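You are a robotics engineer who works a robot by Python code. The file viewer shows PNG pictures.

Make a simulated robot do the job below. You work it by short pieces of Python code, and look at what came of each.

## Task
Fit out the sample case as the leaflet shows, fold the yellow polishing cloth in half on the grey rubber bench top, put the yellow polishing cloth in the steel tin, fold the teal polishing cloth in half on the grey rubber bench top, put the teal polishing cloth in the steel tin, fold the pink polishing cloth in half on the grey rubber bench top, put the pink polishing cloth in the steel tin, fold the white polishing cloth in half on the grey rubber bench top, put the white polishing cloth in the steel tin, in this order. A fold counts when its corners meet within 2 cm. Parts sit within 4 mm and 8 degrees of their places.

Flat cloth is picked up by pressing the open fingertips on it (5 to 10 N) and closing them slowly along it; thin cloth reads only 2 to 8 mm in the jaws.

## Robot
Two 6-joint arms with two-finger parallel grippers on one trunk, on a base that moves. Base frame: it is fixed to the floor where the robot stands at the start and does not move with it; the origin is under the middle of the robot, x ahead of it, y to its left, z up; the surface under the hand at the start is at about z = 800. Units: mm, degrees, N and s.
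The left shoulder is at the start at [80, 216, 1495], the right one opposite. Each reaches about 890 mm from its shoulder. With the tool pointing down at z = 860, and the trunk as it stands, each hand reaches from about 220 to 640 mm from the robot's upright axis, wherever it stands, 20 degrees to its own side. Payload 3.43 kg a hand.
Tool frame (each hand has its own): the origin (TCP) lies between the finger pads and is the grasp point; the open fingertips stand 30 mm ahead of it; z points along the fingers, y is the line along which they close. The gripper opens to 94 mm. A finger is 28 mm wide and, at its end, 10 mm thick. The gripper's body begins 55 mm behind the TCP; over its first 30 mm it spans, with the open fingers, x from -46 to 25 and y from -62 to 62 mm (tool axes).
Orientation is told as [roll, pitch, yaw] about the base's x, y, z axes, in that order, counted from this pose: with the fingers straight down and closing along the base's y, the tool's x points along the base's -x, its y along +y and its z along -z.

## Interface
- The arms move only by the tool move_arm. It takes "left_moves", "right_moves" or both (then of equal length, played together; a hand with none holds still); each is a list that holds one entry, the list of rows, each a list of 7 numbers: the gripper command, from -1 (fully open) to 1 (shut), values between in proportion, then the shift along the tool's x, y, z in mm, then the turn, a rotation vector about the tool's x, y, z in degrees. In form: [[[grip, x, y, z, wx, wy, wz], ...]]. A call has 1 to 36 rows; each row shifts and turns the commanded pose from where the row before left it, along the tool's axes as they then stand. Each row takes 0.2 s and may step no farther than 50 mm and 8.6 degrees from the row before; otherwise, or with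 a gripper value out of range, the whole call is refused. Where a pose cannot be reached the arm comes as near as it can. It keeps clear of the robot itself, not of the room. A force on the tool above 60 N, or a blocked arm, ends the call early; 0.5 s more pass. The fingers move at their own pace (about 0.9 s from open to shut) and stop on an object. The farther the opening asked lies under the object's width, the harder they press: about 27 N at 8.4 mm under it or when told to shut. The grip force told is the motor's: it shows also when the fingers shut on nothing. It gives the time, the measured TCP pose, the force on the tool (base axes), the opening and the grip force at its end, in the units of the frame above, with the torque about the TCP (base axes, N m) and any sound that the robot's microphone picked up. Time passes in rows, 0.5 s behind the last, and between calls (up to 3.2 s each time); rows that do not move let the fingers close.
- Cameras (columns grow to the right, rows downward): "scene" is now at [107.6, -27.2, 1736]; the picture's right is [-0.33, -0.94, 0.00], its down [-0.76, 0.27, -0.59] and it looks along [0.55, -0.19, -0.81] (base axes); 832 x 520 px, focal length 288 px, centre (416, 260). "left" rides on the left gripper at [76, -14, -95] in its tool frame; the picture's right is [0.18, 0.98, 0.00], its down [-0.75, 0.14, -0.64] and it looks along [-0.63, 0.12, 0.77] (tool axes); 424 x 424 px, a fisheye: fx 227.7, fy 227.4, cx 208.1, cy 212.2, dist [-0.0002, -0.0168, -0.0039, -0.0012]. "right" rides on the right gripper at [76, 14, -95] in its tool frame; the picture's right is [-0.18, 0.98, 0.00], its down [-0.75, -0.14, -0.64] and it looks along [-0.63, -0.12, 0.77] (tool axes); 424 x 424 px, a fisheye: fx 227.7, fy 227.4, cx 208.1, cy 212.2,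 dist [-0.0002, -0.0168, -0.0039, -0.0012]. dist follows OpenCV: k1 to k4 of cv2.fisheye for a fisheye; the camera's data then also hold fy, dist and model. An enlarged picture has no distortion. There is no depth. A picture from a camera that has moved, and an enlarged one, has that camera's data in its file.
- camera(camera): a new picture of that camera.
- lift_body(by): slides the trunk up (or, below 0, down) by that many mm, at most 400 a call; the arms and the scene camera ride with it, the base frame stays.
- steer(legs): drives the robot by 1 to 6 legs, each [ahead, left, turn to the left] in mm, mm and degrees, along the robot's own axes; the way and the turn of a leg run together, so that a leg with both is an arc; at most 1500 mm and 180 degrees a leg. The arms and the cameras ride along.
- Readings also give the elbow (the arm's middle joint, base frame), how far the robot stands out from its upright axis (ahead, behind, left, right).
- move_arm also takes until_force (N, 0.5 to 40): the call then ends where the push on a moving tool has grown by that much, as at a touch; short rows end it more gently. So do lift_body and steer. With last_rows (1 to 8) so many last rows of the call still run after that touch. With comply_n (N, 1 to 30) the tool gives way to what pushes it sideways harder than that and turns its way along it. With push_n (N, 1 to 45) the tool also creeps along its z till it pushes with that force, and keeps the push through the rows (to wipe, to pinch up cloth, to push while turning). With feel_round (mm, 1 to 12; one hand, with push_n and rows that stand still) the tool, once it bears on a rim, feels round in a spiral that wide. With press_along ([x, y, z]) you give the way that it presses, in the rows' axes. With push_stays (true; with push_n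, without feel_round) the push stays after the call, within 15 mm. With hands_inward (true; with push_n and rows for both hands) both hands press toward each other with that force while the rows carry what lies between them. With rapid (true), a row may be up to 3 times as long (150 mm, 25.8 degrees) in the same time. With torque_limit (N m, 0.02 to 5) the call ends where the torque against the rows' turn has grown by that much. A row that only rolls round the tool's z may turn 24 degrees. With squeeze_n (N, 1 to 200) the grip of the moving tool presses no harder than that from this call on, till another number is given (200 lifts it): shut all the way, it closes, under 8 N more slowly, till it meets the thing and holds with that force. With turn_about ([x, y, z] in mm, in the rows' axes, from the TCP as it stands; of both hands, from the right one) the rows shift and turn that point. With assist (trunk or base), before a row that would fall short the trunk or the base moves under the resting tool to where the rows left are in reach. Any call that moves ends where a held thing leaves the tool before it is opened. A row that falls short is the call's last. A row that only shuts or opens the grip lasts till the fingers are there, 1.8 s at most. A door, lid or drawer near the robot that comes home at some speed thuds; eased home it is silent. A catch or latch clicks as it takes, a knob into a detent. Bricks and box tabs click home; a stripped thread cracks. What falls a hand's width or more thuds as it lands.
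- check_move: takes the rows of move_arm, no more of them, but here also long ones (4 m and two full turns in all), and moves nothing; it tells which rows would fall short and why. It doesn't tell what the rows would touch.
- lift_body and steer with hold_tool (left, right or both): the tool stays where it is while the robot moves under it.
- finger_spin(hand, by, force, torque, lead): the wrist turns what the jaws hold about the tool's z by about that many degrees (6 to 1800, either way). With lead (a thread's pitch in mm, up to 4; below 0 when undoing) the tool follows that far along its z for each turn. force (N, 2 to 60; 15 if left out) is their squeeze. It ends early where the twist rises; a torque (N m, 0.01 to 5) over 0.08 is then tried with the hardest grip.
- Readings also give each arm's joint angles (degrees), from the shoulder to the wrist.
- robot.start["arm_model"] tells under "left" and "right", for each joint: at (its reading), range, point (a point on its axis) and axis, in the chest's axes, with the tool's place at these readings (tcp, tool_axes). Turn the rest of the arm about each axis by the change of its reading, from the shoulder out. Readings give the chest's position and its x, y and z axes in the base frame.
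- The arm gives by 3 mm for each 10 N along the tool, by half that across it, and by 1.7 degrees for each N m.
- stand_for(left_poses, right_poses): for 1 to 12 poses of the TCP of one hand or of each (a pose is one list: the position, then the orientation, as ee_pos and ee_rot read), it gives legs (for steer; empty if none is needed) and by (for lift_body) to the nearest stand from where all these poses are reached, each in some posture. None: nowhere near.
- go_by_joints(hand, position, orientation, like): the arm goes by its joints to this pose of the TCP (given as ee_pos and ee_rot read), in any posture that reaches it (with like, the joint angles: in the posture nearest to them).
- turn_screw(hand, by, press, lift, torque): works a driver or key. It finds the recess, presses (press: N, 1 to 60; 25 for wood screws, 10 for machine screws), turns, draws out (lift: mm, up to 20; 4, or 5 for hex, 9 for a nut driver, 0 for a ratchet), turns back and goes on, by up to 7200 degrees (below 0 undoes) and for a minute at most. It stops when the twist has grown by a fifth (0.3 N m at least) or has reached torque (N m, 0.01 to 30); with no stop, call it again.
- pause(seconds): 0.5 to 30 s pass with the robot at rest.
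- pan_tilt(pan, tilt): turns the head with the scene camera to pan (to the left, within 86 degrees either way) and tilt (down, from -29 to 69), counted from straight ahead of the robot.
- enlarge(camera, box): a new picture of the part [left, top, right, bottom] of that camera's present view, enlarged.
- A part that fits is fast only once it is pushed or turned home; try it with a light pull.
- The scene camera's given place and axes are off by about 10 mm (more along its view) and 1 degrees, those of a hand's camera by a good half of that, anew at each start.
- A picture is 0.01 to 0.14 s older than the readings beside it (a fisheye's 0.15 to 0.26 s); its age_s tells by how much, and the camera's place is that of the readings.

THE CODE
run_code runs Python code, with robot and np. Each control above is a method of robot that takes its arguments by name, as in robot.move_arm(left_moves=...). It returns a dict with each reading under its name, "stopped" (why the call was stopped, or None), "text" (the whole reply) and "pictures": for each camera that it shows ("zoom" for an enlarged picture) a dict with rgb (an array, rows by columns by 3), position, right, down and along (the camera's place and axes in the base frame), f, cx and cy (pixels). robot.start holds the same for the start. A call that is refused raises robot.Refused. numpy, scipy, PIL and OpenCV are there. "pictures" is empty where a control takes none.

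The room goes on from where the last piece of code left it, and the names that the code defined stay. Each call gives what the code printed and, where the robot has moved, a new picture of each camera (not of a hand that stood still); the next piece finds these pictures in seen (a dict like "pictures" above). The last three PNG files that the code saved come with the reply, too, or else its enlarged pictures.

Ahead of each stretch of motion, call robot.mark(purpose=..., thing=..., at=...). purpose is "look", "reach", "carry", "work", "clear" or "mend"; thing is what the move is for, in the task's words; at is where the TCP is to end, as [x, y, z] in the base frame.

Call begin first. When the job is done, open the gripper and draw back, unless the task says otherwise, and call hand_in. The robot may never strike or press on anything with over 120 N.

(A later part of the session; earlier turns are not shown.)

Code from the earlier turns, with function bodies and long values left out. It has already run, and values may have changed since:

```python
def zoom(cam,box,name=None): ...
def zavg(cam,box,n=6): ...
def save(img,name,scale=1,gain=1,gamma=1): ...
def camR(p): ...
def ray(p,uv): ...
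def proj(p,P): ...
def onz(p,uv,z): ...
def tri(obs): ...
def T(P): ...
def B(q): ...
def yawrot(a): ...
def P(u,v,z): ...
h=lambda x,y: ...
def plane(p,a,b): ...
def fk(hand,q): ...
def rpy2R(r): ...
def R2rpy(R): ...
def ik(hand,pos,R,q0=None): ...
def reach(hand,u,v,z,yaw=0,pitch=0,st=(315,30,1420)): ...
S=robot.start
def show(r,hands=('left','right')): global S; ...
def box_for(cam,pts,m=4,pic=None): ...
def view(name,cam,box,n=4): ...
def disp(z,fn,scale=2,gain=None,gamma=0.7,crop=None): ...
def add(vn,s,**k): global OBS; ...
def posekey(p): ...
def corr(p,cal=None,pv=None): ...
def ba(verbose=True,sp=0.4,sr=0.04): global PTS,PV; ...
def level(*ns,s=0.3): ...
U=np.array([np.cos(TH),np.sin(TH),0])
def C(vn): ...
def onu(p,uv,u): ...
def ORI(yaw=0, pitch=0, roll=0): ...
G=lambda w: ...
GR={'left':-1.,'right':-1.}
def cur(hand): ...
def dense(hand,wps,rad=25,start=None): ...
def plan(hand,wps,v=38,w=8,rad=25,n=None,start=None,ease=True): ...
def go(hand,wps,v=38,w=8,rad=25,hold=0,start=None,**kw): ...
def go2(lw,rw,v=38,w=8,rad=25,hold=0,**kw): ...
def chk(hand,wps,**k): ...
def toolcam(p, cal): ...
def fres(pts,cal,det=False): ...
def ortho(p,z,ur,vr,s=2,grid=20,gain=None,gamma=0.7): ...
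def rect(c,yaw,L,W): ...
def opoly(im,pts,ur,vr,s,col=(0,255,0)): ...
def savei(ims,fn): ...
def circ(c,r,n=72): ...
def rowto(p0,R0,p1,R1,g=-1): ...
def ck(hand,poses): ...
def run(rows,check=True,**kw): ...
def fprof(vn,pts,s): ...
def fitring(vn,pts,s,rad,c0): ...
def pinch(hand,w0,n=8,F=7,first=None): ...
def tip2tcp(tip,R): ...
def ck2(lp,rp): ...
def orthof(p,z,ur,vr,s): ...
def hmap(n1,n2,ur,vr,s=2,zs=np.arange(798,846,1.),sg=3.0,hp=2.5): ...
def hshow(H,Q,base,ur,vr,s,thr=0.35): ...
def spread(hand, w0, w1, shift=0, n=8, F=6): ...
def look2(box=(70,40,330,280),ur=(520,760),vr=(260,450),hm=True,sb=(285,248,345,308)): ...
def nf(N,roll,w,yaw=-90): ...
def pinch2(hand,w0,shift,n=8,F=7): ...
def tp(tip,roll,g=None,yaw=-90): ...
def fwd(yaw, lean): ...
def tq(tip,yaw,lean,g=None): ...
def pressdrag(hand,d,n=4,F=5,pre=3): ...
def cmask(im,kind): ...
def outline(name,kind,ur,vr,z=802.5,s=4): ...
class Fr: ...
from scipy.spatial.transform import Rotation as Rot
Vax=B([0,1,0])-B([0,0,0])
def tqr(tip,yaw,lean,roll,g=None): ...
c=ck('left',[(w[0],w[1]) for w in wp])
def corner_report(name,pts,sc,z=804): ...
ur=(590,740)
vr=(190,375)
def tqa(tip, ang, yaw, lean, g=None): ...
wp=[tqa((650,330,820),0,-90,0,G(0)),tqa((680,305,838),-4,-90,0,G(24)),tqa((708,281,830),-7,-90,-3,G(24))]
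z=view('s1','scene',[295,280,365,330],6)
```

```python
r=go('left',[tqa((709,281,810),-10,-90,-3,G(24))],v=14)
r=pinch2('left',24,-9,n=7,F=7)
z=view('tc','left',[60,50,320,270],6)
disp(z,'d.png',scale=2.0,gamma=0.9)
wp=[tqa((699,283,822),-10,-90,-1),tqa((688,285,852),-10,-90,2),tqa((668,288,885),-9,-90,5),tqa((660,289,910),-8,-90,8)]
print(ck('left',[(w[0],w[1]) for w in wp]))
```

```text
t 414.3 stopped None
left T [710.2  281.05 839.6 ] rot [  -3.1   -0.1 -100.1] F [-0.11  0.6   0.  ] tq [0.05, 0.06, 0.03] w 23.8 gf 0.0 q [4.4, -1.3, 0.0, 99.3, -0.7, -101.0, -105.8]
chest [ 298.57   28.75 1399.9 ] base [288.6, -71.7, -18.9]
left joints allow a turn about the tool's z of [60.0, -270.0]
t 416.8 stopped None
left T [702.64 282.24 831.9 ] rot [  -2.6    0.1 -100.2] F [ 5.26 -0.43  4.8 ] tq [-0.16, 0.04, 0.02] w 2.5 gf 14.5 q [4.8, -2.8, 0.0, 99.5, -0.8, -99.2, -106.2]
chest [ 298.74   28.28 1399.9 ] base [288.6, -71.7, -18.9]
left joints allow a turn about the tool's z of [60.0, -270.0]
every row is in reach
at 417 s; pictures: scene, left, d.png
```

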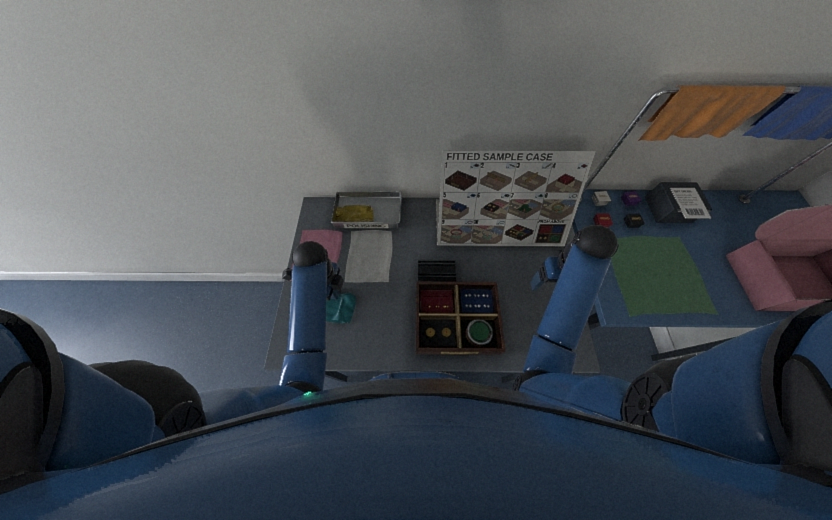

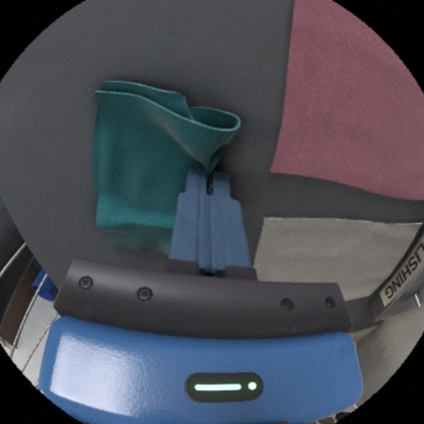

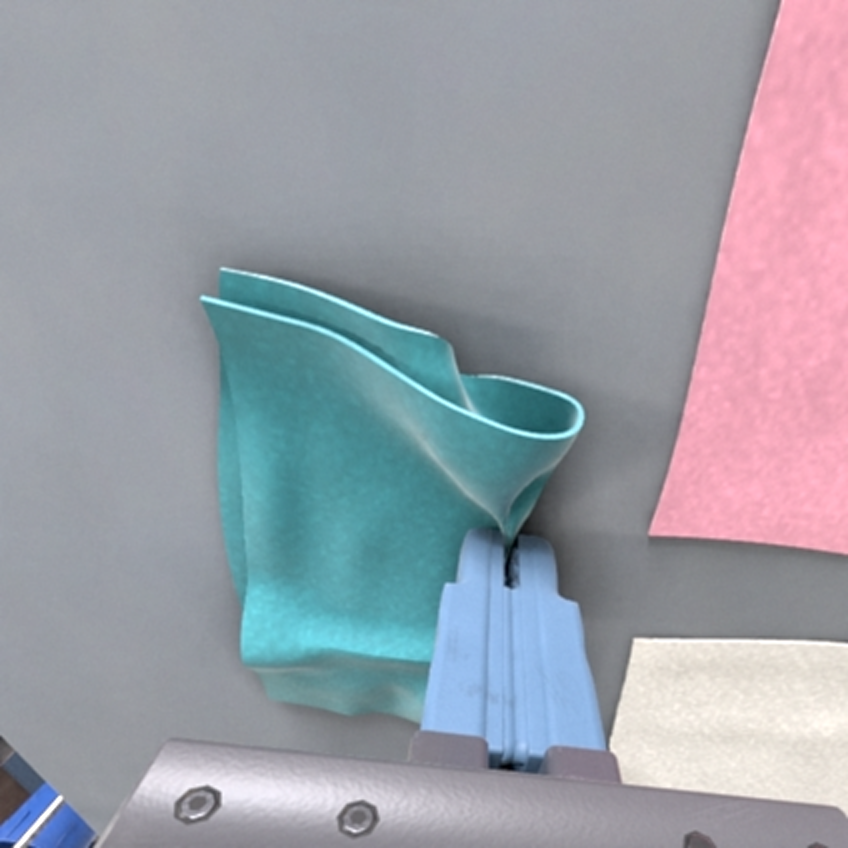

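```python
robot.mark(purpose='carry',thing='teal polishing cloth',at=[float(x) for x in B(wp[-1][0])])
r=go('left',wp,v=13,rad=15)
z=view('tc','left',[90,50,330,270],6)
disp(z,'d.png',scale=2.4,gamma=0.9)
z=view('s1','scene',[285,265,365,330],6); disp(z,'e.png',scale=1.5,gamma=0.9)
```

```text
t 419.4 stopped None
left T [654.19 289.93 937.2 ] rot [  7.6  -0.3 -97.9] F [ 0.45  0.8  -1.3 ] tq [-0.16, -0.05, -0.01] w 2.5 gf 13.9 q [9.8, -13.0, 0.0, 128.2, 2.9, -108.1, -107.7]
chest [ 298.63   28.88 1399.9 ] base [288.6, -71.7, -18.9]
left joints allow a turn about the tool's z of [60.0, -280.0]
at 420 s; pictures: scene, left, d.png, e.png
```

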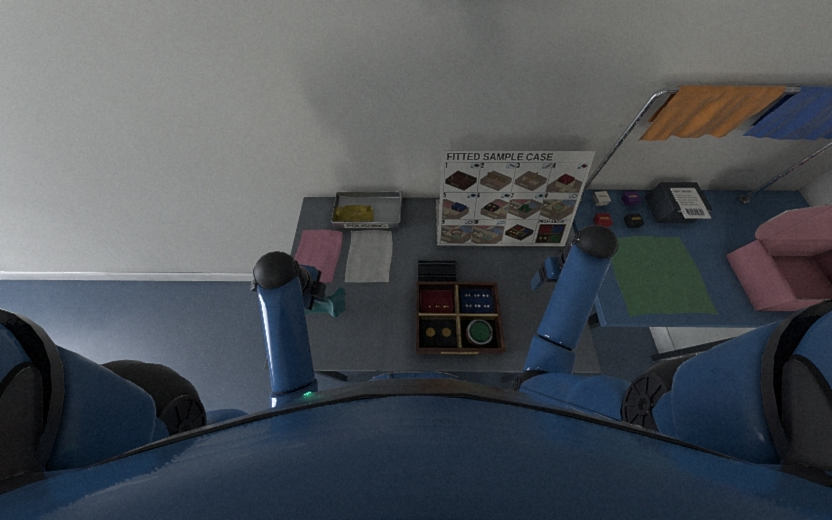

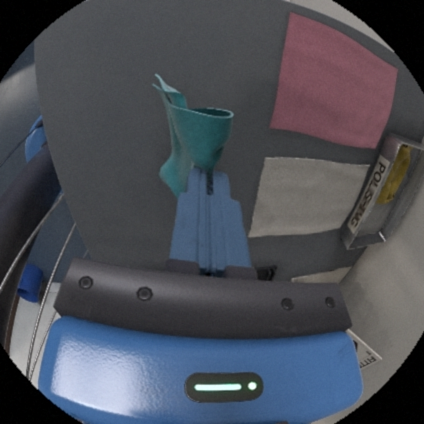

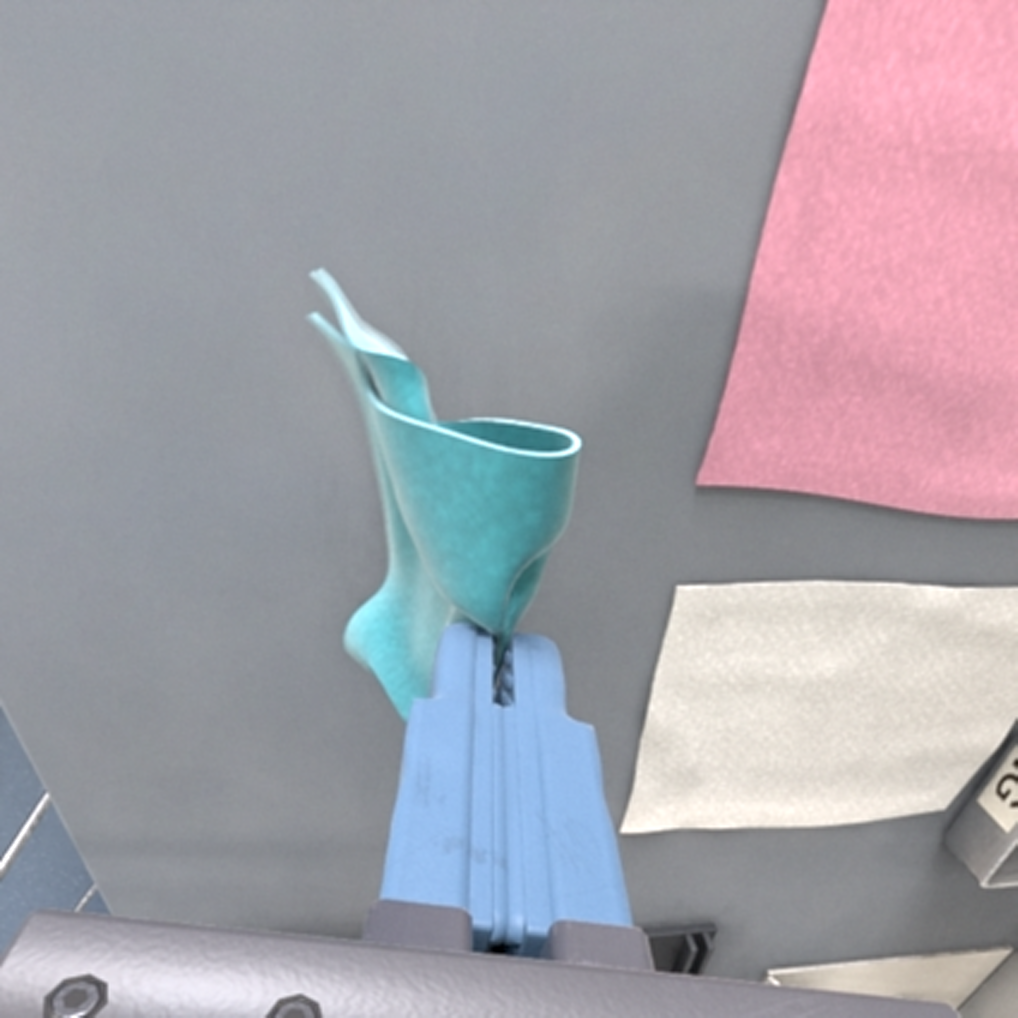

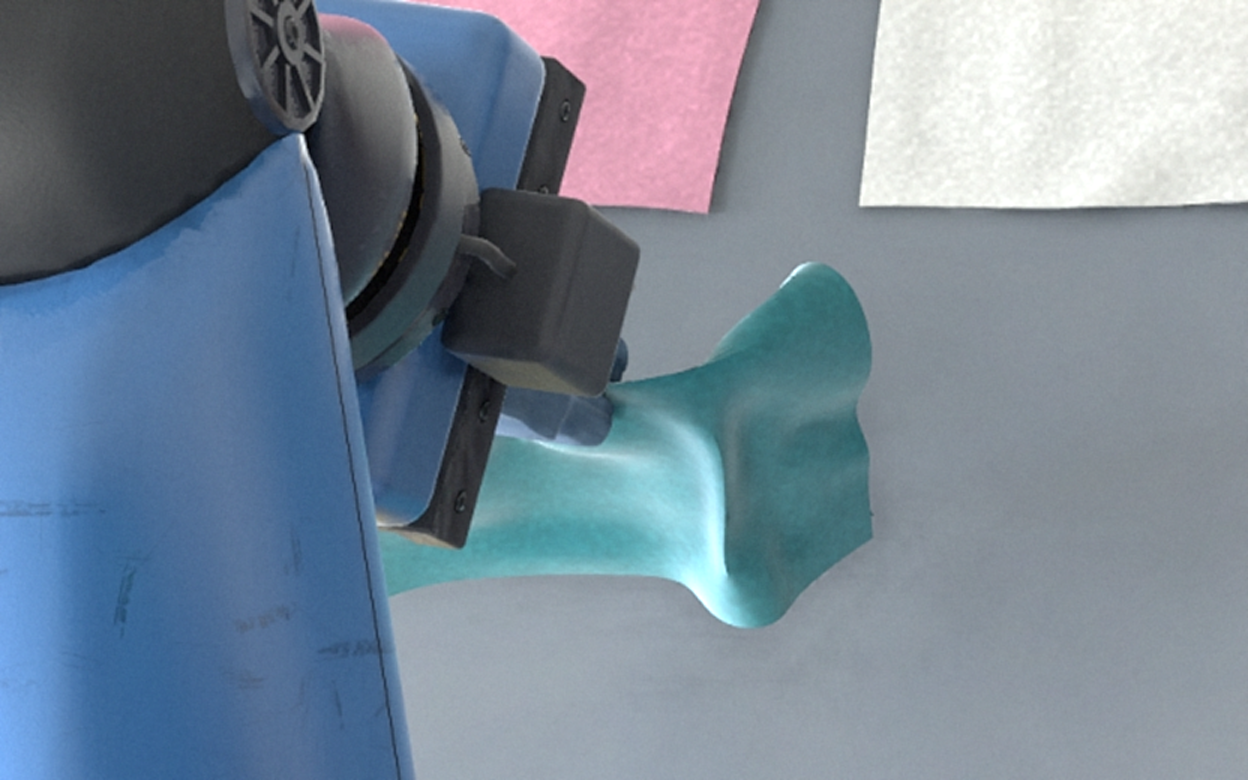

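```python
V=170
wp=[tqa((780,225,913),-4,-90,6),tqa((880,V+2,912),0,-90,5),tqa((915,V,904),0,-90,6),tqa((948,V,896),0,-90,9),tqa((977,V,884),0,-90,14),tqa((997,V,866),0,-90,17),tqa((1013,V,850),0,-90,20),tqa((1030,V,838),0,-90,23)]
end=[tqa((1040,V,828),0,-90,25),tqa((1044,V,820),0,-90,27)]
c=ck('left',[(w[0],w[1]) for w in wp+end]); print(c)
if 'every row' in c:
    robot.mark(purpose='carry',thing='teal polishing cloth',at=[float(x) for x in B(wp[-1][0])])
    a=plan('left',wp[:2],v=24,rad=20)
    print(type(a))
```

```text
Traceback (most recent call last):
  File "code178", line 2, in <module>
    wp=[tqa((780,225,913),-4,-90,6),tqa((880,V+2,912),0,-90,5),tqa((915,V,904),0,-90,6),tqa((948,V,896),0,-90,9),tqa((977,V,884),0,-90,14),tqa((997,V,866),0,-90,17),tqa((1013,V,850),0,-90,20),tqa((1030,V,838),0,-90,23)]
        ~~~^^^^^^^^^^^^^^^^^^^^^^^^
  File "code175", line 4, in tqa
    return (tip2tcp(tip,R),R,g)
            ~~~~~~~^^^^^^^
  File "code88", line 3, in tip2tcp
    return T(B(np.array(tip,float))-R@np.array([0,0,30.]))
  File "code4", line 33, in T
    def T(P): P=np.asarray(P,float); return np.stack([P@U,P@V,P[...,2]],-1)
                                                          ~^~
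ValueError: matmul: Input operand 1 does not have enough dimensions (has 0, gufunc core with signature (n?,k),(k,m?)->(n?,m?) requires 1)
at 420 s; pictures: none, as the robot has not moved
```

```python
V=Vax.copy(); print(U,V,T(B([700,200,900])),T(cur('left')[0]))
def flow(hand,segs,**kw):
    # segs: list of (waypoints, speed); joined into one flowing call
    rows=[]; st=None
    for i,(w_,v_) in enumerate(segs):
        rr=plan(hand,w_,v=v_,rad=15,start=st,ease=(i==len(segs)-1 and False))
        rows+=rr
        g_=rr[-1][0]; st=(B(w_[-1][0]),w_[-1][1],g_)
    return rows
vv=170
wp=[tqa((780,225,913),-4,-90,6),tqa((880,vv+2,912),0,-90,5),tqa((915,vv,904),0,-90,6),tqa((948,vv,896),0,-90,9),tqa((977,vv,884),0,-90,14),tqa((997,vv,866),0,-90,17),tqa((1013,vv,850),0,-90,20),tqa((1030,vv,838),0,-90,23)]
end=[tqa((1040,vv,828),0,-90,25),tqa((1044,vv,820),0,-90,27)]
print(ck('left',[(w[0],w[1]) for w in wp+end]))
```

```text
[ 0.94 -0.34  0.  ] [0.34 0.94 0.  ] [700. 200. 900.] [654.19 289.93 937.2 ]
every row is in reach
at 420 s; pictures: scene
```

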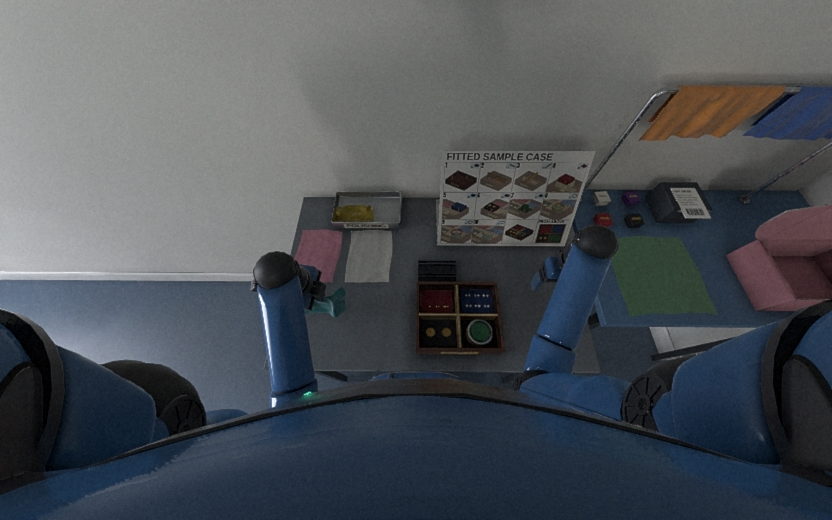

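```python
def flow(hand,segs):
    rows=[]; st=None
    for i,(w_,v_) in enumerate(segs):
        rr=plan(hand,w_,v=v_,rad=15,start=st,ease=(i==0 or i==len(segs)-1))
        rows+=rr; st=(B(w_[-1][0]),w_[-1][1])
    return rows
rows=flow('left',[(wp[:3],22),(wp[3:],11)]); print(len(rows))
robot.mark(purpose='carry',thing='teal polishing cloth',at=[float(x) for x in B(wp[-1][0])])
r=run({'left':rows})
z=view('tc','left',[60,40,320,270],6)
disp(z,'d.png',scale=2.4,gamma=0.9)
z=view('s1','scene',[332,180,412,235],6); disp(z,'e.png',scale=1.5,gamma=0.9)
```

```text
28
t 426.4 stopped None
left T [1019.83  171.55  865.3 ] rot [ 22.8   0.2 -90. ] F [0.23 0.83 0.8 ] tq [0.04, 0.09, -0.06] w 2.4 gf 13.8 q [-8.7, 41.1, 0.0, 37.9, -3.7, -56.5, -81.0]
chest [ 298.79   28.73 1399.9 ] base [288.6, -71.7, -18.9]
left joints allow a turn about the tool's z of [90.0, -250.0]
at 426 s; pictures: scene, left, d.png, e.png
```

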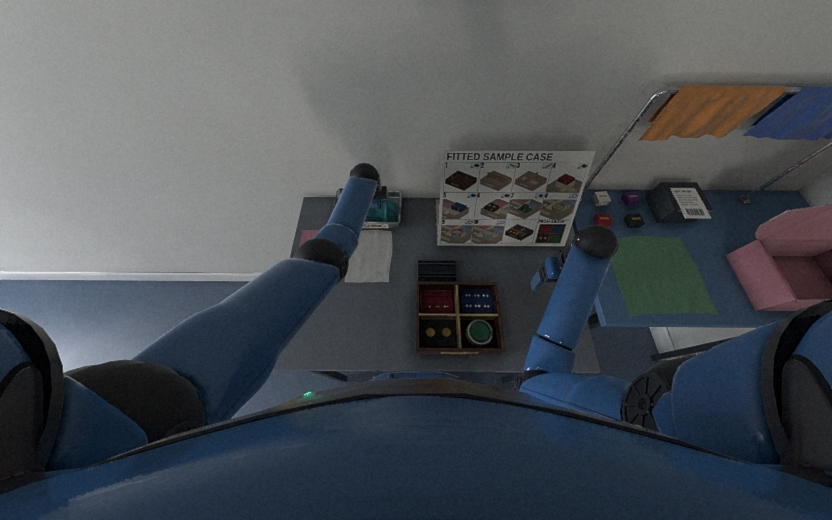

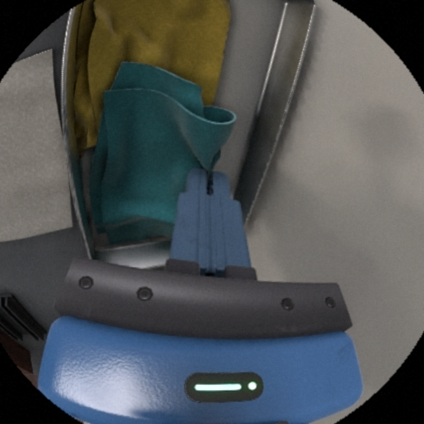

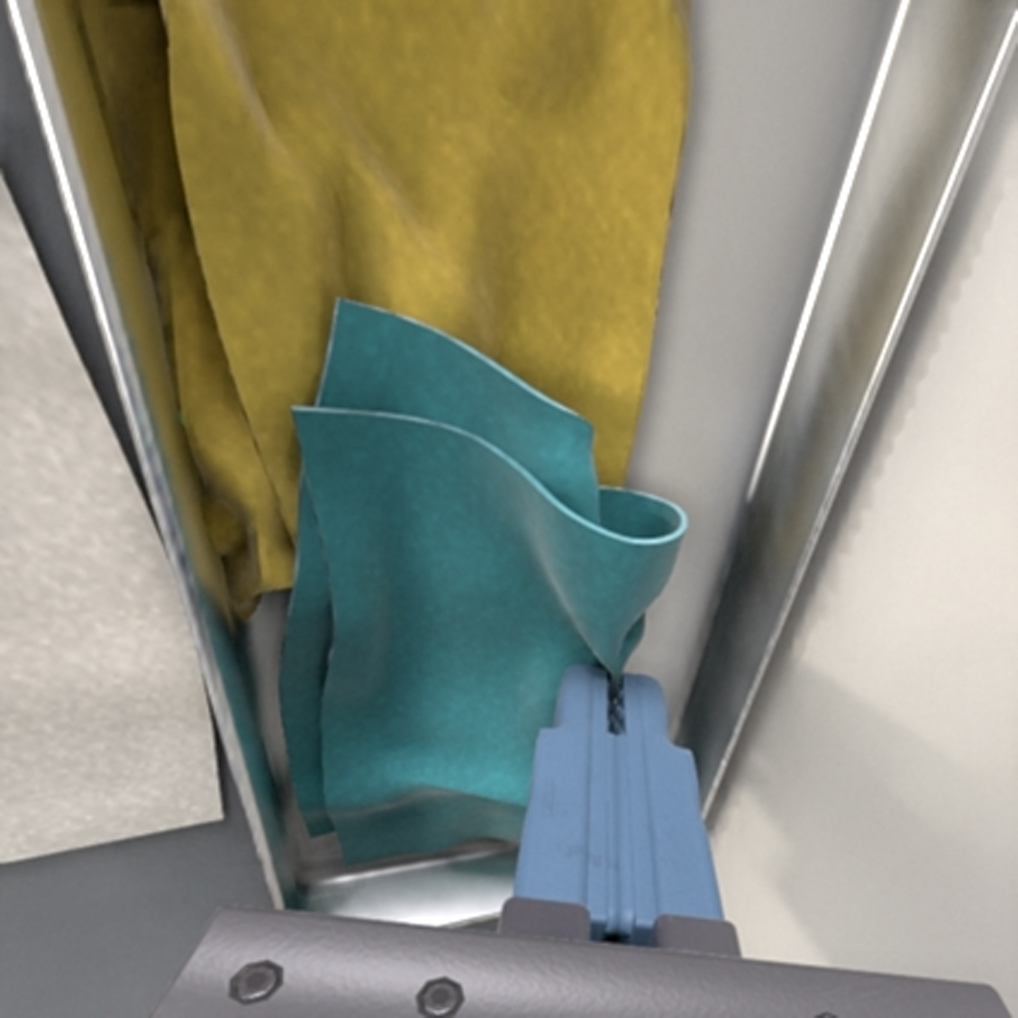

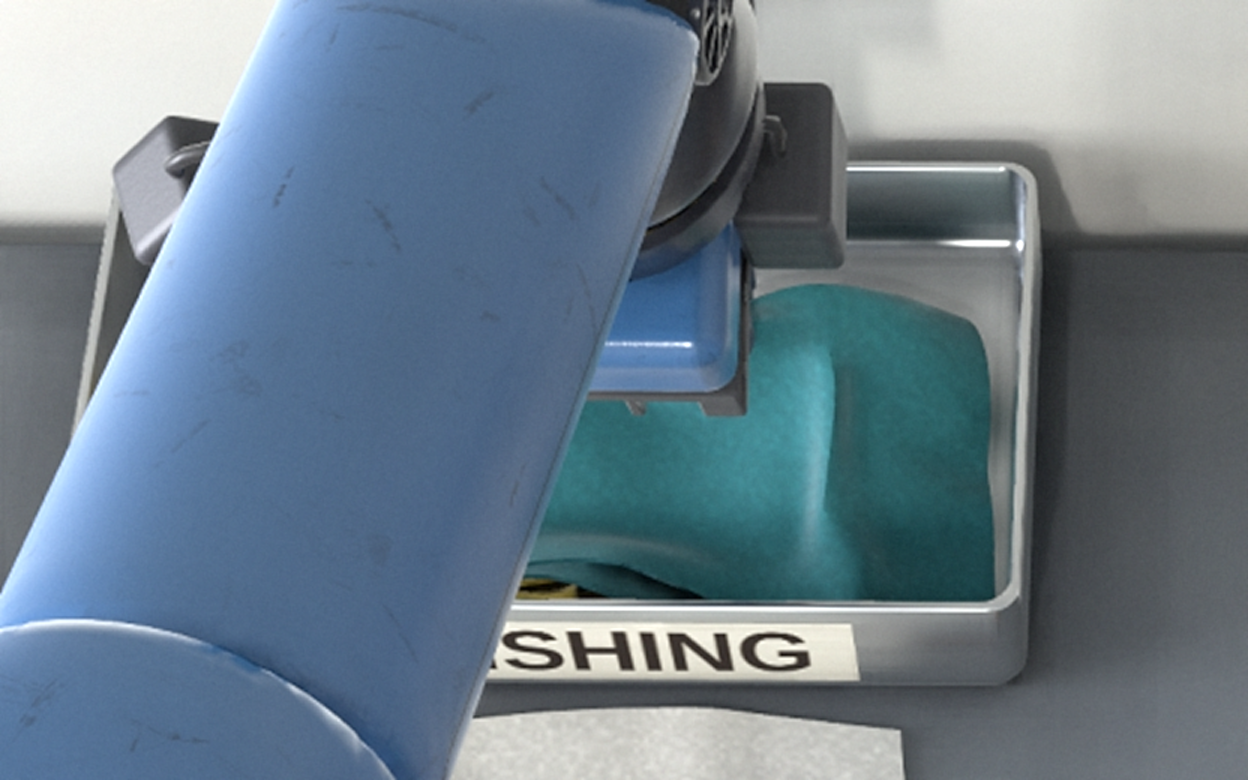

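```python
ur=(930,1090); vr=(80,290)
savei([ortho(C('tc'),820,ur,vr,4),ortho(C('tc'),809,ur,vr,4)],'o.png')
for k,a in {'top+V':(293,409),'bot+V':(340,298),'top-V':(345,865),'bot-V':(310,838)}.items():
    print(k,[T(onz(C('tc'),(a[0]/2.4,a[1]/2.4),zz)).round(1) for zz in (809,816,824)])
print(T(C('tc')['position']))
```

```text
top+V [array([968.4, 227.1, 809. ]), array([968.5, 228.4, 816. ]), array([968.6, 229.9, 824. ])]
bot+V [array([978.1, 245.1, 809. ]), array([977.7, 245.5, 816. ]), array([977.2, 245.9, 824. ])]
top-V [array([965.6,  99.7, 809. ]), array([965.8, 107.4, 816. ]), array([966. , 116.3, 824. ])]
bot-V [array([957.3, 114.1, 809. ]), array([957.9, 121.2, 816. ]), array([958.6, 129.2, 824. ])]
[969.94 252.55 946.92]
at 426 s; pictures: o.png
```

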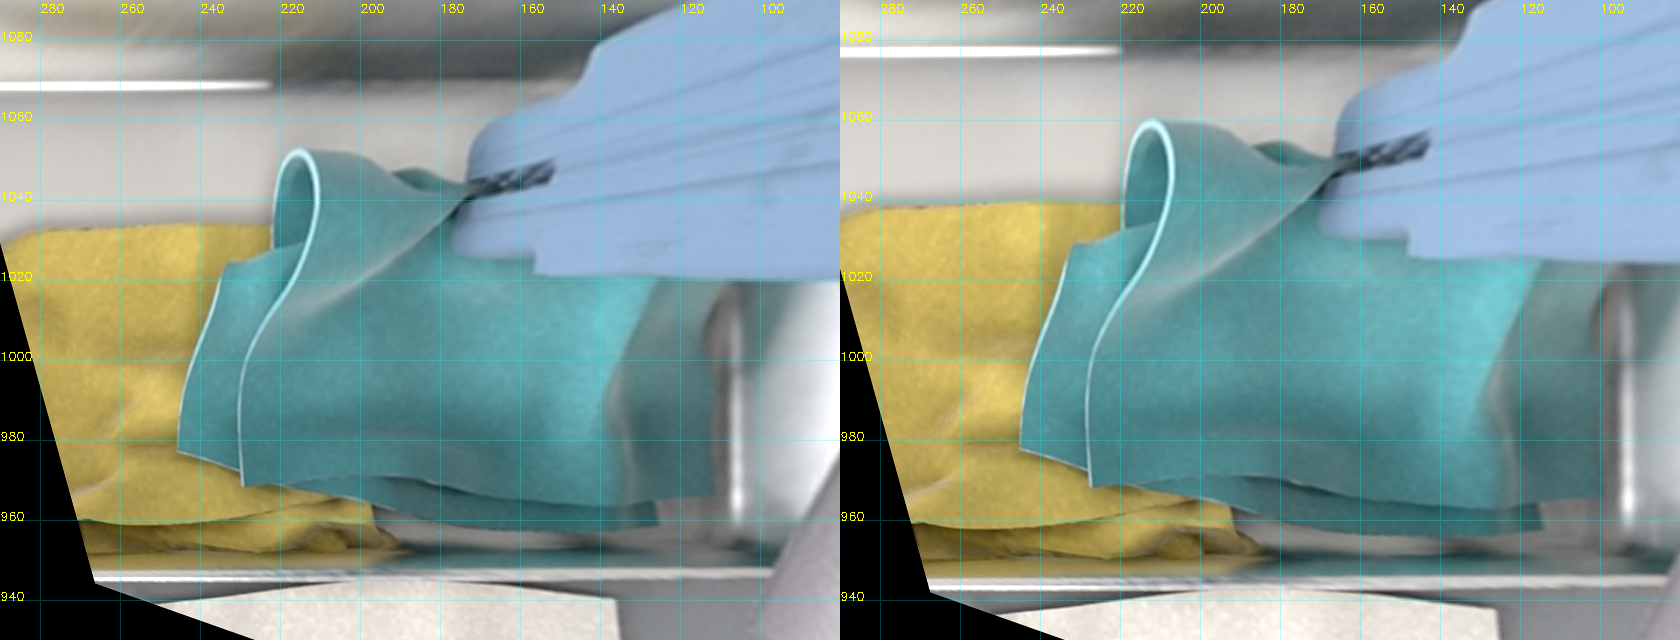

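```python
wp=[tqa((1033,172,825),0,-90,24),tqa((1042,172,829),0,-90,25,G(24))]
wp2=[tqa((1040,172,845),0,-90,24,G(24)),tqa((1020,180,868),0,-90,21,G(40))]
print(ck('left',[(w[0],w[1]) for w in wp+wp2]))
robot.mark(purpose='clear',thing='teal polishing cloth',at=[float(x) for x in B(wp2[-1][0])])
rows=plan('left',wp,v=7,rad=2); rows+=[[G(24),0,0,0,0,0,0]]*2
GR['left']=G(24)
rows+=plan('left',wp2,v=14,rad=8,start=(B(wp[-1][0]),wp[-1][1]))+[[G(40),0,0,0,0,0,0]]*2
r=run({'left':rows})
z=view('td','left',[60,40,320,270],6)
disp(z,'d.png',scale=2.4,gamma=0.9)
z=view('s1','scene',[332,180,412,235],6); disp(z,'e.png',scale=1.5,gamma=0.9)
savei([ortho(C('td'),820,ur,vr,4),ortho(C('td'),809,ur,vr,4)],'o.png')
```

```text
every row is in reach
t 429.7 stopped None
left T [1008.8   179.35  895.7 ] rot [ 21.4  -0.2 -90. ] F [-0.18  0.79  0.2 ] tq [-0.08, -0.19, -0.1] w 40.8 gf 0.1 q [-7.8, 36.9, 0.0, 51.5, -2.5, -67.2, -82.7]
chest [ 298.57   28.75 1399.9 ] base [288.6, -71.7, -18.9]
left_mean force [0.23, 0.82, 0.14]
right_mean force [-1.69, -1.85, -0.4]
left joints allow a turn about the tool's z of [90.0, -250.0]
at 430 s; pictures: scene, left, d.png, e.png, o.png
```

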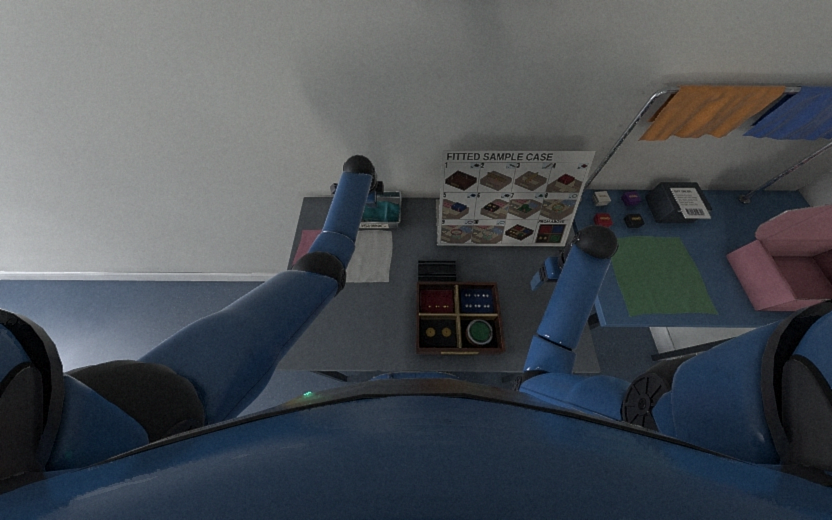

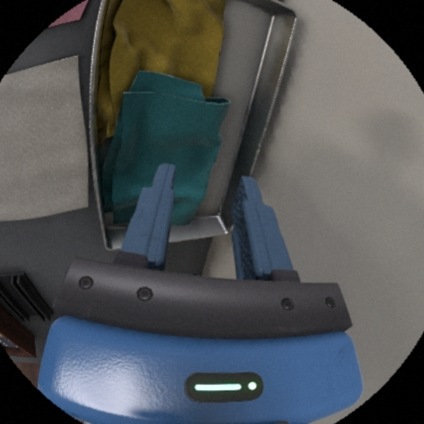

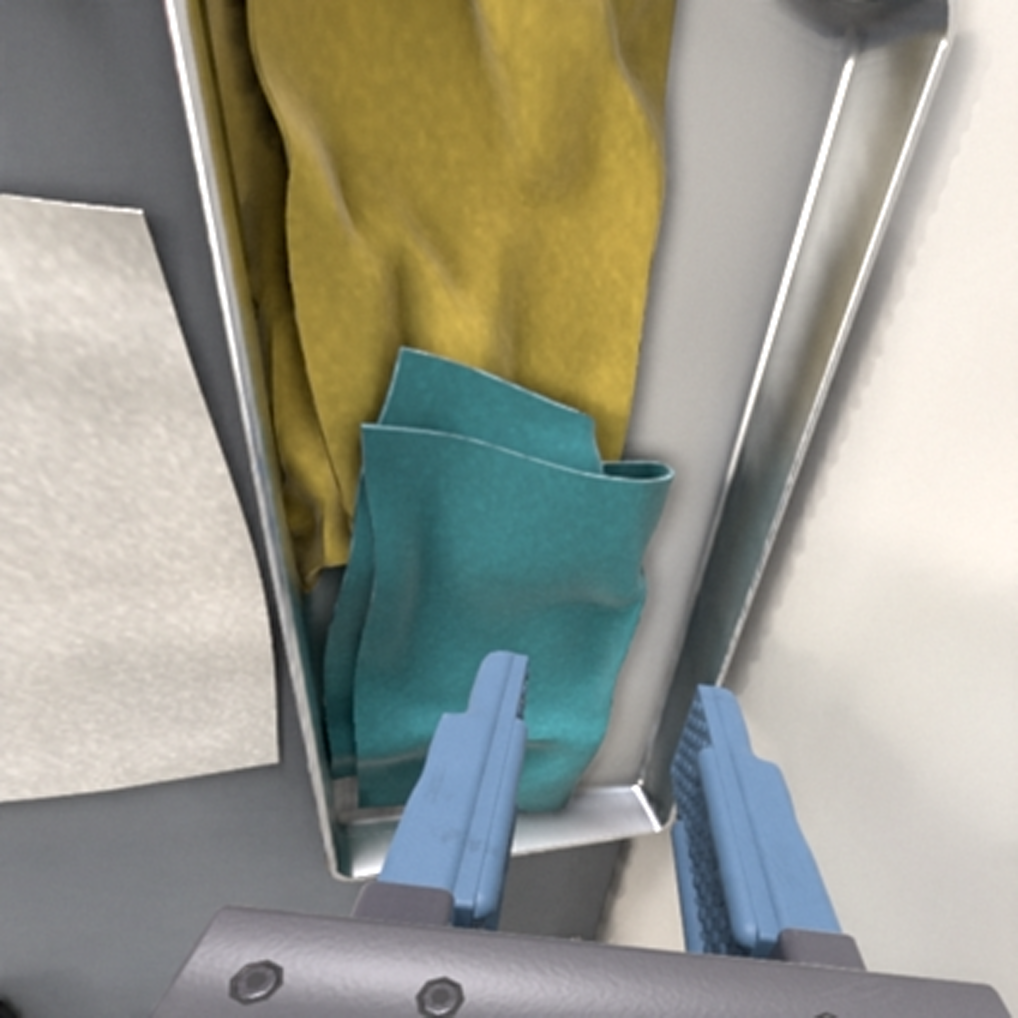

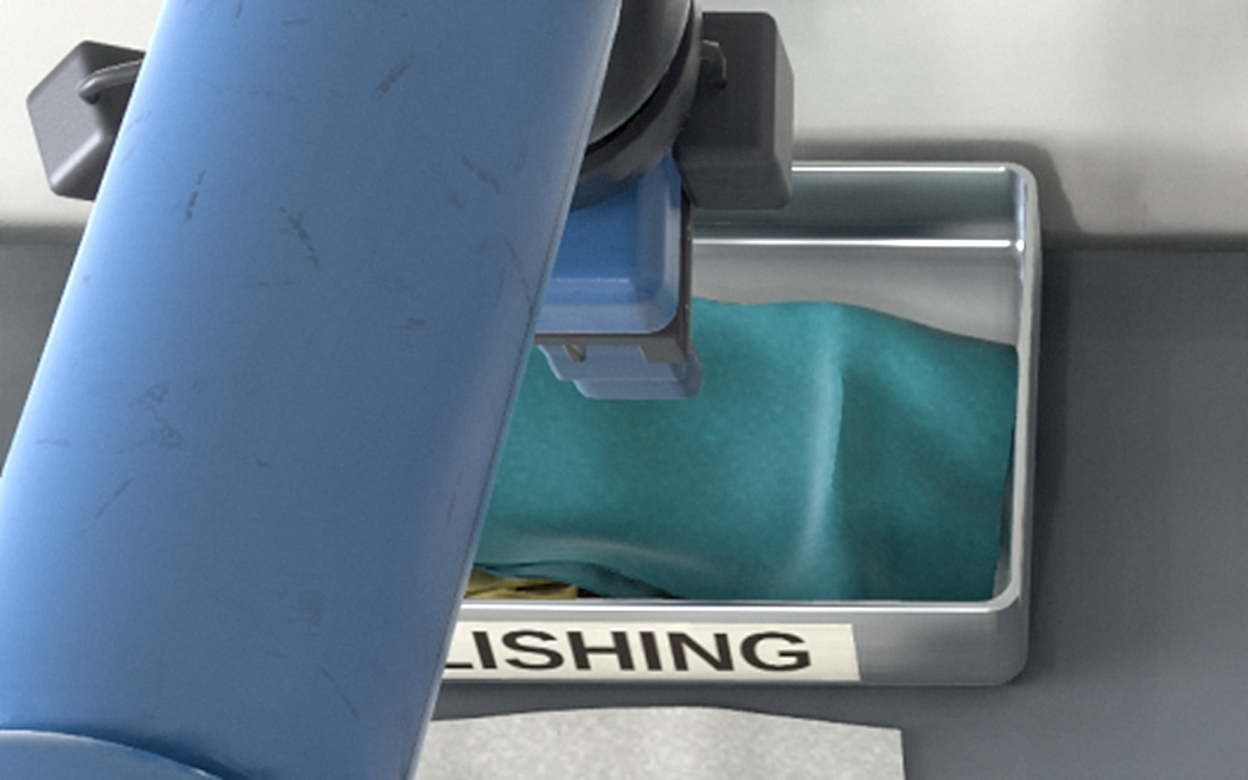

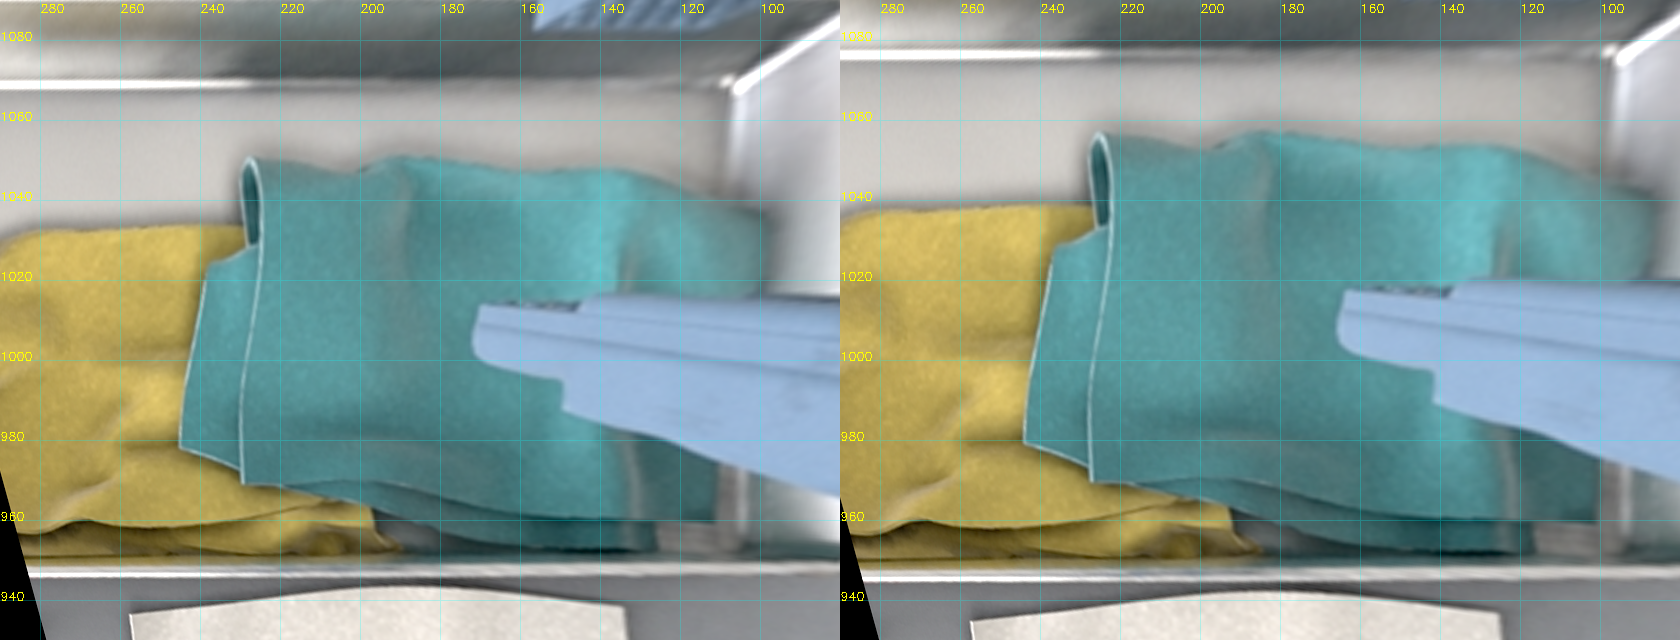

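```python
am=robot.start['arm_model']['left']
for k,v in am.items(): print(k,v)
print({k:v for k,v in S.items() if 'chest' in k or 'elbow' in k or 'stands' in k or 'out' in k})
for lean in (0,4,8,12,16):
    w=tqa((1013,232,808),-25,-90,lean)
    print(lean,ck('left',[tqa((1013,232,860),-25,-90,20)[:2],(w[0],w[1])]))
```

```text
at [-16.61, 17.04, 0.0, 92.48, 0.0, -109.5, 16.58]
range [[-107.0, 107.0], [-66.0, 124.0], [0.0, 0.0], [2.0, 147.0], [-164.0, 164.0], [-115.0, 115.0], [-172.0, 172.0]]
point [[79.7, 215.7, 102.1], [79.7, 215.7, 0.2], [110.3, 206.6, -103.7], [215.5, 175.2, -335.4], [319.1, 144.2, -336.3], [514.1, 86.1, -264.1], [514.2, 86.0, -334.1]]
axis [[-0.0002, 0.0, 1.0], [-0.2859, -0.9582, 0.0], [0.0, 0.0, 0.0], [-0.2859, -0.9582, 0.0], [-0.9031, 0.2695, -0.3344], [-0.2859, -0.9583, 0.0], [-0.0005, 0.0001, 1.0]]
slides [False, False, False, False, False, False, False]
tcp [514.2, 86.0, -469.1]
tool_axes [[-1.0, 0.0007, -0.0005], [0.0007, 1.0, -0.0001], [0.0005, -0.0001, -1.0]]
{'left_elbow': [657.0, -8.0, 1133.0], 'right_elbow': [326.0, -334.0, 1038.0], "left joints allow a turn about the tool's z of": [90.0, -250.0], 'stands out': [750.0, 380.0, 340.0, 420.0], 'chest position': [290.4, -75.1, 1399.9], 'chest axes': [[0.9462, -0.3235, -0.0002], [0.3235, 0.9462, 0.0], [0.0002, -0.0001, 1.0]]}
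0 left hand would fall short: row 2 (row 2: the arm is stretched; short by 29.0 mm and 12.0 degrees; the last pose is in reach with the trunk moved by -150.0 mm; with assist the robot looks for a place from which the rows are in reach)
4 left hand would fall short: row 2 (row 2: the arm is stretched; short by 25.0 mm and 8.0 degrees; the last pose is in reach with the trunk moved by -100.0 mm; with assist the robot looks for a place from which the rows are in reach)
8 left hand would fall short: row 2 (row 2: the arm is stretched; short by 20.0 mm and 5.0 degrees; the last pose is in reach with the trunk moved by -50.0 mm; with assist the robot looks for a place from which the rows are in reach)
12 left hand would fall short: row 2 (row 2: the arm is stretched; short by 12.0 mm and 2.0 degrees; the last pose is in reach with the trunk moved by -150.0 mm; with assist the robot looks for a place from which the rows are in reach)
16 every row is in reach
at 430 s; pictures: scene
```

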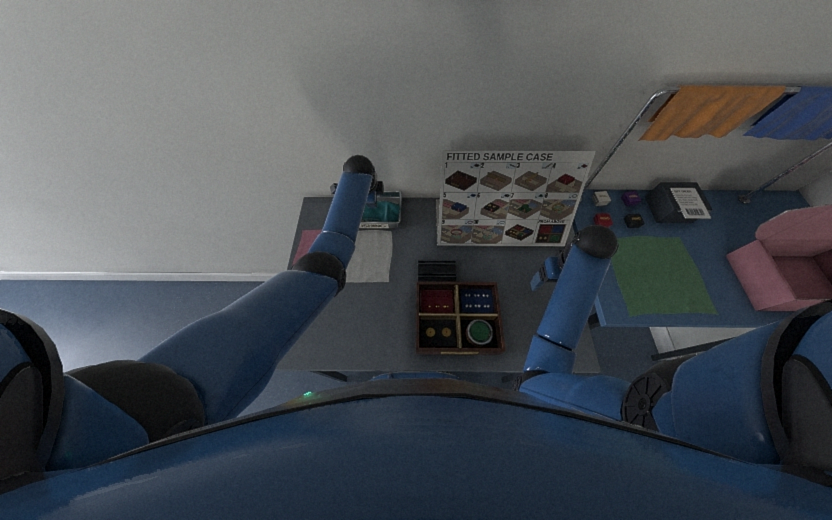

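```python
p,R=cur('right'); print(T(p),S['right_ee_rot'],S['right_joint angles'],S['right_gripper_width'])
def rlean(l,ang=-24):
    ax=B([-np.sin(np.radians(ang)),np.cos(np.radians(ang)),0])-B([0,0,0])
    return Rot.from_rotvec(-np.radians(l)*ax).as_matrix()@R
for pos,l in (((740,-350,1015),25),((760,-360,1015),25),((740,-350,1015),32),((770,-365,1015),30)):
    print(pos,l,rlean(l)[:,2].round(2),ck('right',[(pos,rlean(l))]))
z=view('s2','scene',[430,140,660,340],3); disp(z,'e.png',scale=1.5)
c=C('s2')
```

```text
[ 700.73 -328.55  925.3 ] [-0.1, -0.1, -19.9] [25.4, 0.8, 0.0, 112.6, 0.0, -113.3, -24.3] 70.0
(740, -350, 1015) 25 [ 0.3  -0.3  -0.91] every row is in reach
(760, -360, 1015) 25 [ 0.3  -0.3  -0.91] every row is in reach
(740, -350, 1015) 32 [ 0.38 -0.37 -0.85] every row is in reach
(770, -365, 1015) 30 [ 0.36 -0.35 -0.86] every row is in reach
at 430 s; pictures: scene, e.png
```

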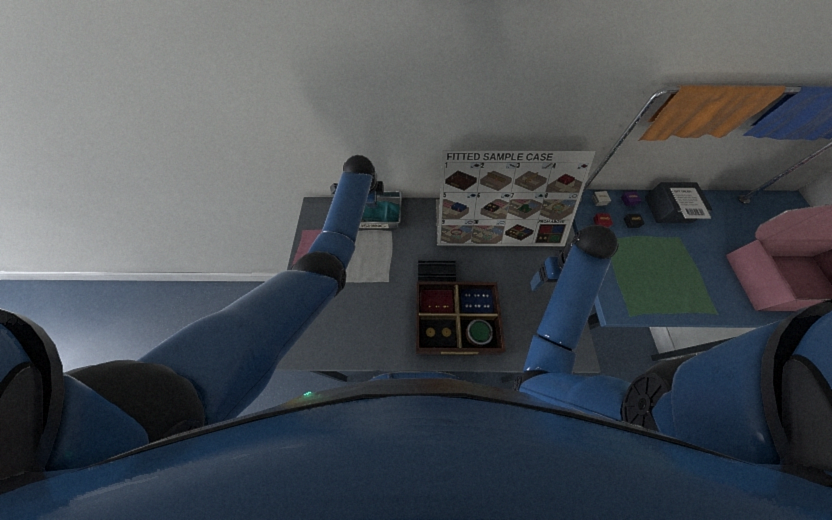

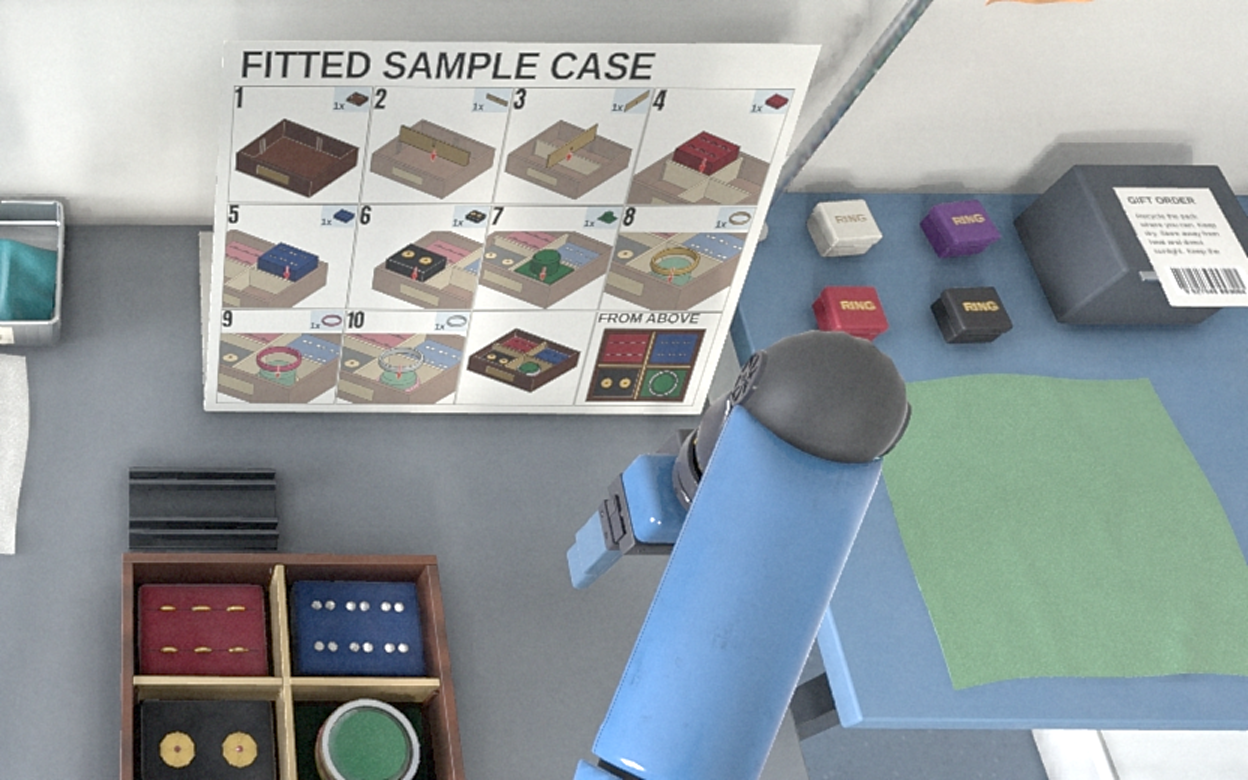

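```python
Rr=rlean(24)
robot.mark(purpose='clear',thing='right hand, to let the trunk sink',at=[float(x) for x in B([740,-350,1010])])
r=go('right',[((740,-350,1010),Rr)],v=30)
robot.mark(purpose='mend',thing='teal polishing cloth',at=[float(x) for x in cur('left')[0]])
r=robot.lift_body(by=-130,hold_tool='left'); show(r)
print(r['text'][:300])
def twofinger(A,Bp,z,lean):
    # low fingertip edges at A (near finger) and Bp (far finger), hand leaning sideways
    A=np.array(A,float);Bp=np.array(Bp,float); d=Bp-A; w=np.linalg.norm(d)-10; a=np.degrees(np.arctan2(d[1],d[0]))+90
    m=(A+Bp)/2+14*np.cos(np.radians(lean))*np.array([np.cos(np.radians(a)),np.sin(np.radians(a))])
    return tqa((m[0],m[1],z+14*np.sin(np.radians(lean))),a,-180,lean,G(w))
A0=(992,238.5); B0=(1042.8,212.6); B1=(1054,215.6)
for lean in (24,28,32):
    ws=[twofinger(A0,B0,845,lean),twofinger(A0,B0,808,lean),twofinger(A0,B1,808,lean)]
    print(lean,ck('left',[w[:2] for w in ws]))
    for w in ws[1:]:
        pts=np.array([[x,y,zz] for x in (-46,25) for y in (-55,55) for zz in (-55,-85)]+[[96,-14,-95],[96,6,-115]])
        Pw=T(B(w[0])+pts@w[1].T); print(' max u',Pw[:,0].max().round(),'min z',Pw[:,2].min().round())
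```

```text
t 431.1 stopped None
right T [ 739.94 -350.03 1010.3 ] rot [-10.2 -22.1   2. ] F [ 0.79 -0.99 -1.4 ] tq [-0.18, 0.16, 0.02] w 70.0 gf 0.0 q [26.2, -0.7, 0.0, 127.4, 0.6, -102.5, -24.8]
chest [ 298.54   28.85 1399.9 ] base [288.6, -71.6, -18.9]
right joints allow a turn about the tool's z of [190.0, -140.0]
t 433.5 stopped None
left T [1009.19  180.02  896.  ] rot [ 21.4  -0.2 -90. ] F [ 3.31  0.25 -0.8 ] tq [0.05, 0.23, -0.11] w 40.8 gf 0.1 q [-7.8, 38.4, 0.0, 72.5, -2.2, -89.6, -83.7]
right T [ 739.67 -350.45  880.5 ] rot [-10.2 -22.    2. ] F [ 0.73 -2.29  0.7 ] tq [0.17, 0.17, 0.38] w 70.0 gf 0.0 q [26.3, -0.6, 0.0, 127.4, 0.6, -102.6, -24.9]
chest [ 298.67   28.79 1270.  ] base [288.6, -71.7, -18.9]
t: 433.5
left_ee_pos: [1009.9, -176.0, 896.0]
left_ee_rot: [21.4, -0.2, -110.0]
left_wrist_force: [3.2, -0.9, -0.8]
left_torque: [0.05, 0.23, -0.11]
left_gripper_width: 40.8
left_gripper_force: 0.1
left_joint angles: [-7.8, 38.4, 0.0, 72.5, -2.2, -89.6, -83.7]
left_elbow: [663.0, -11.0, 1009.0]
righ
24 every row is in reach
 max u 1067.0 min z 873.0
 max u 1075.0 min z 873.0
28 every row is in reach
 max u 1064.0 min z 868.0
 max u 1073.0 min z 868.0
32 every row is in reach
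 max u 1061.0 min z 863.0
 max u 1070.0 min z 863.0
at 434 s; pictures: scene, right
```

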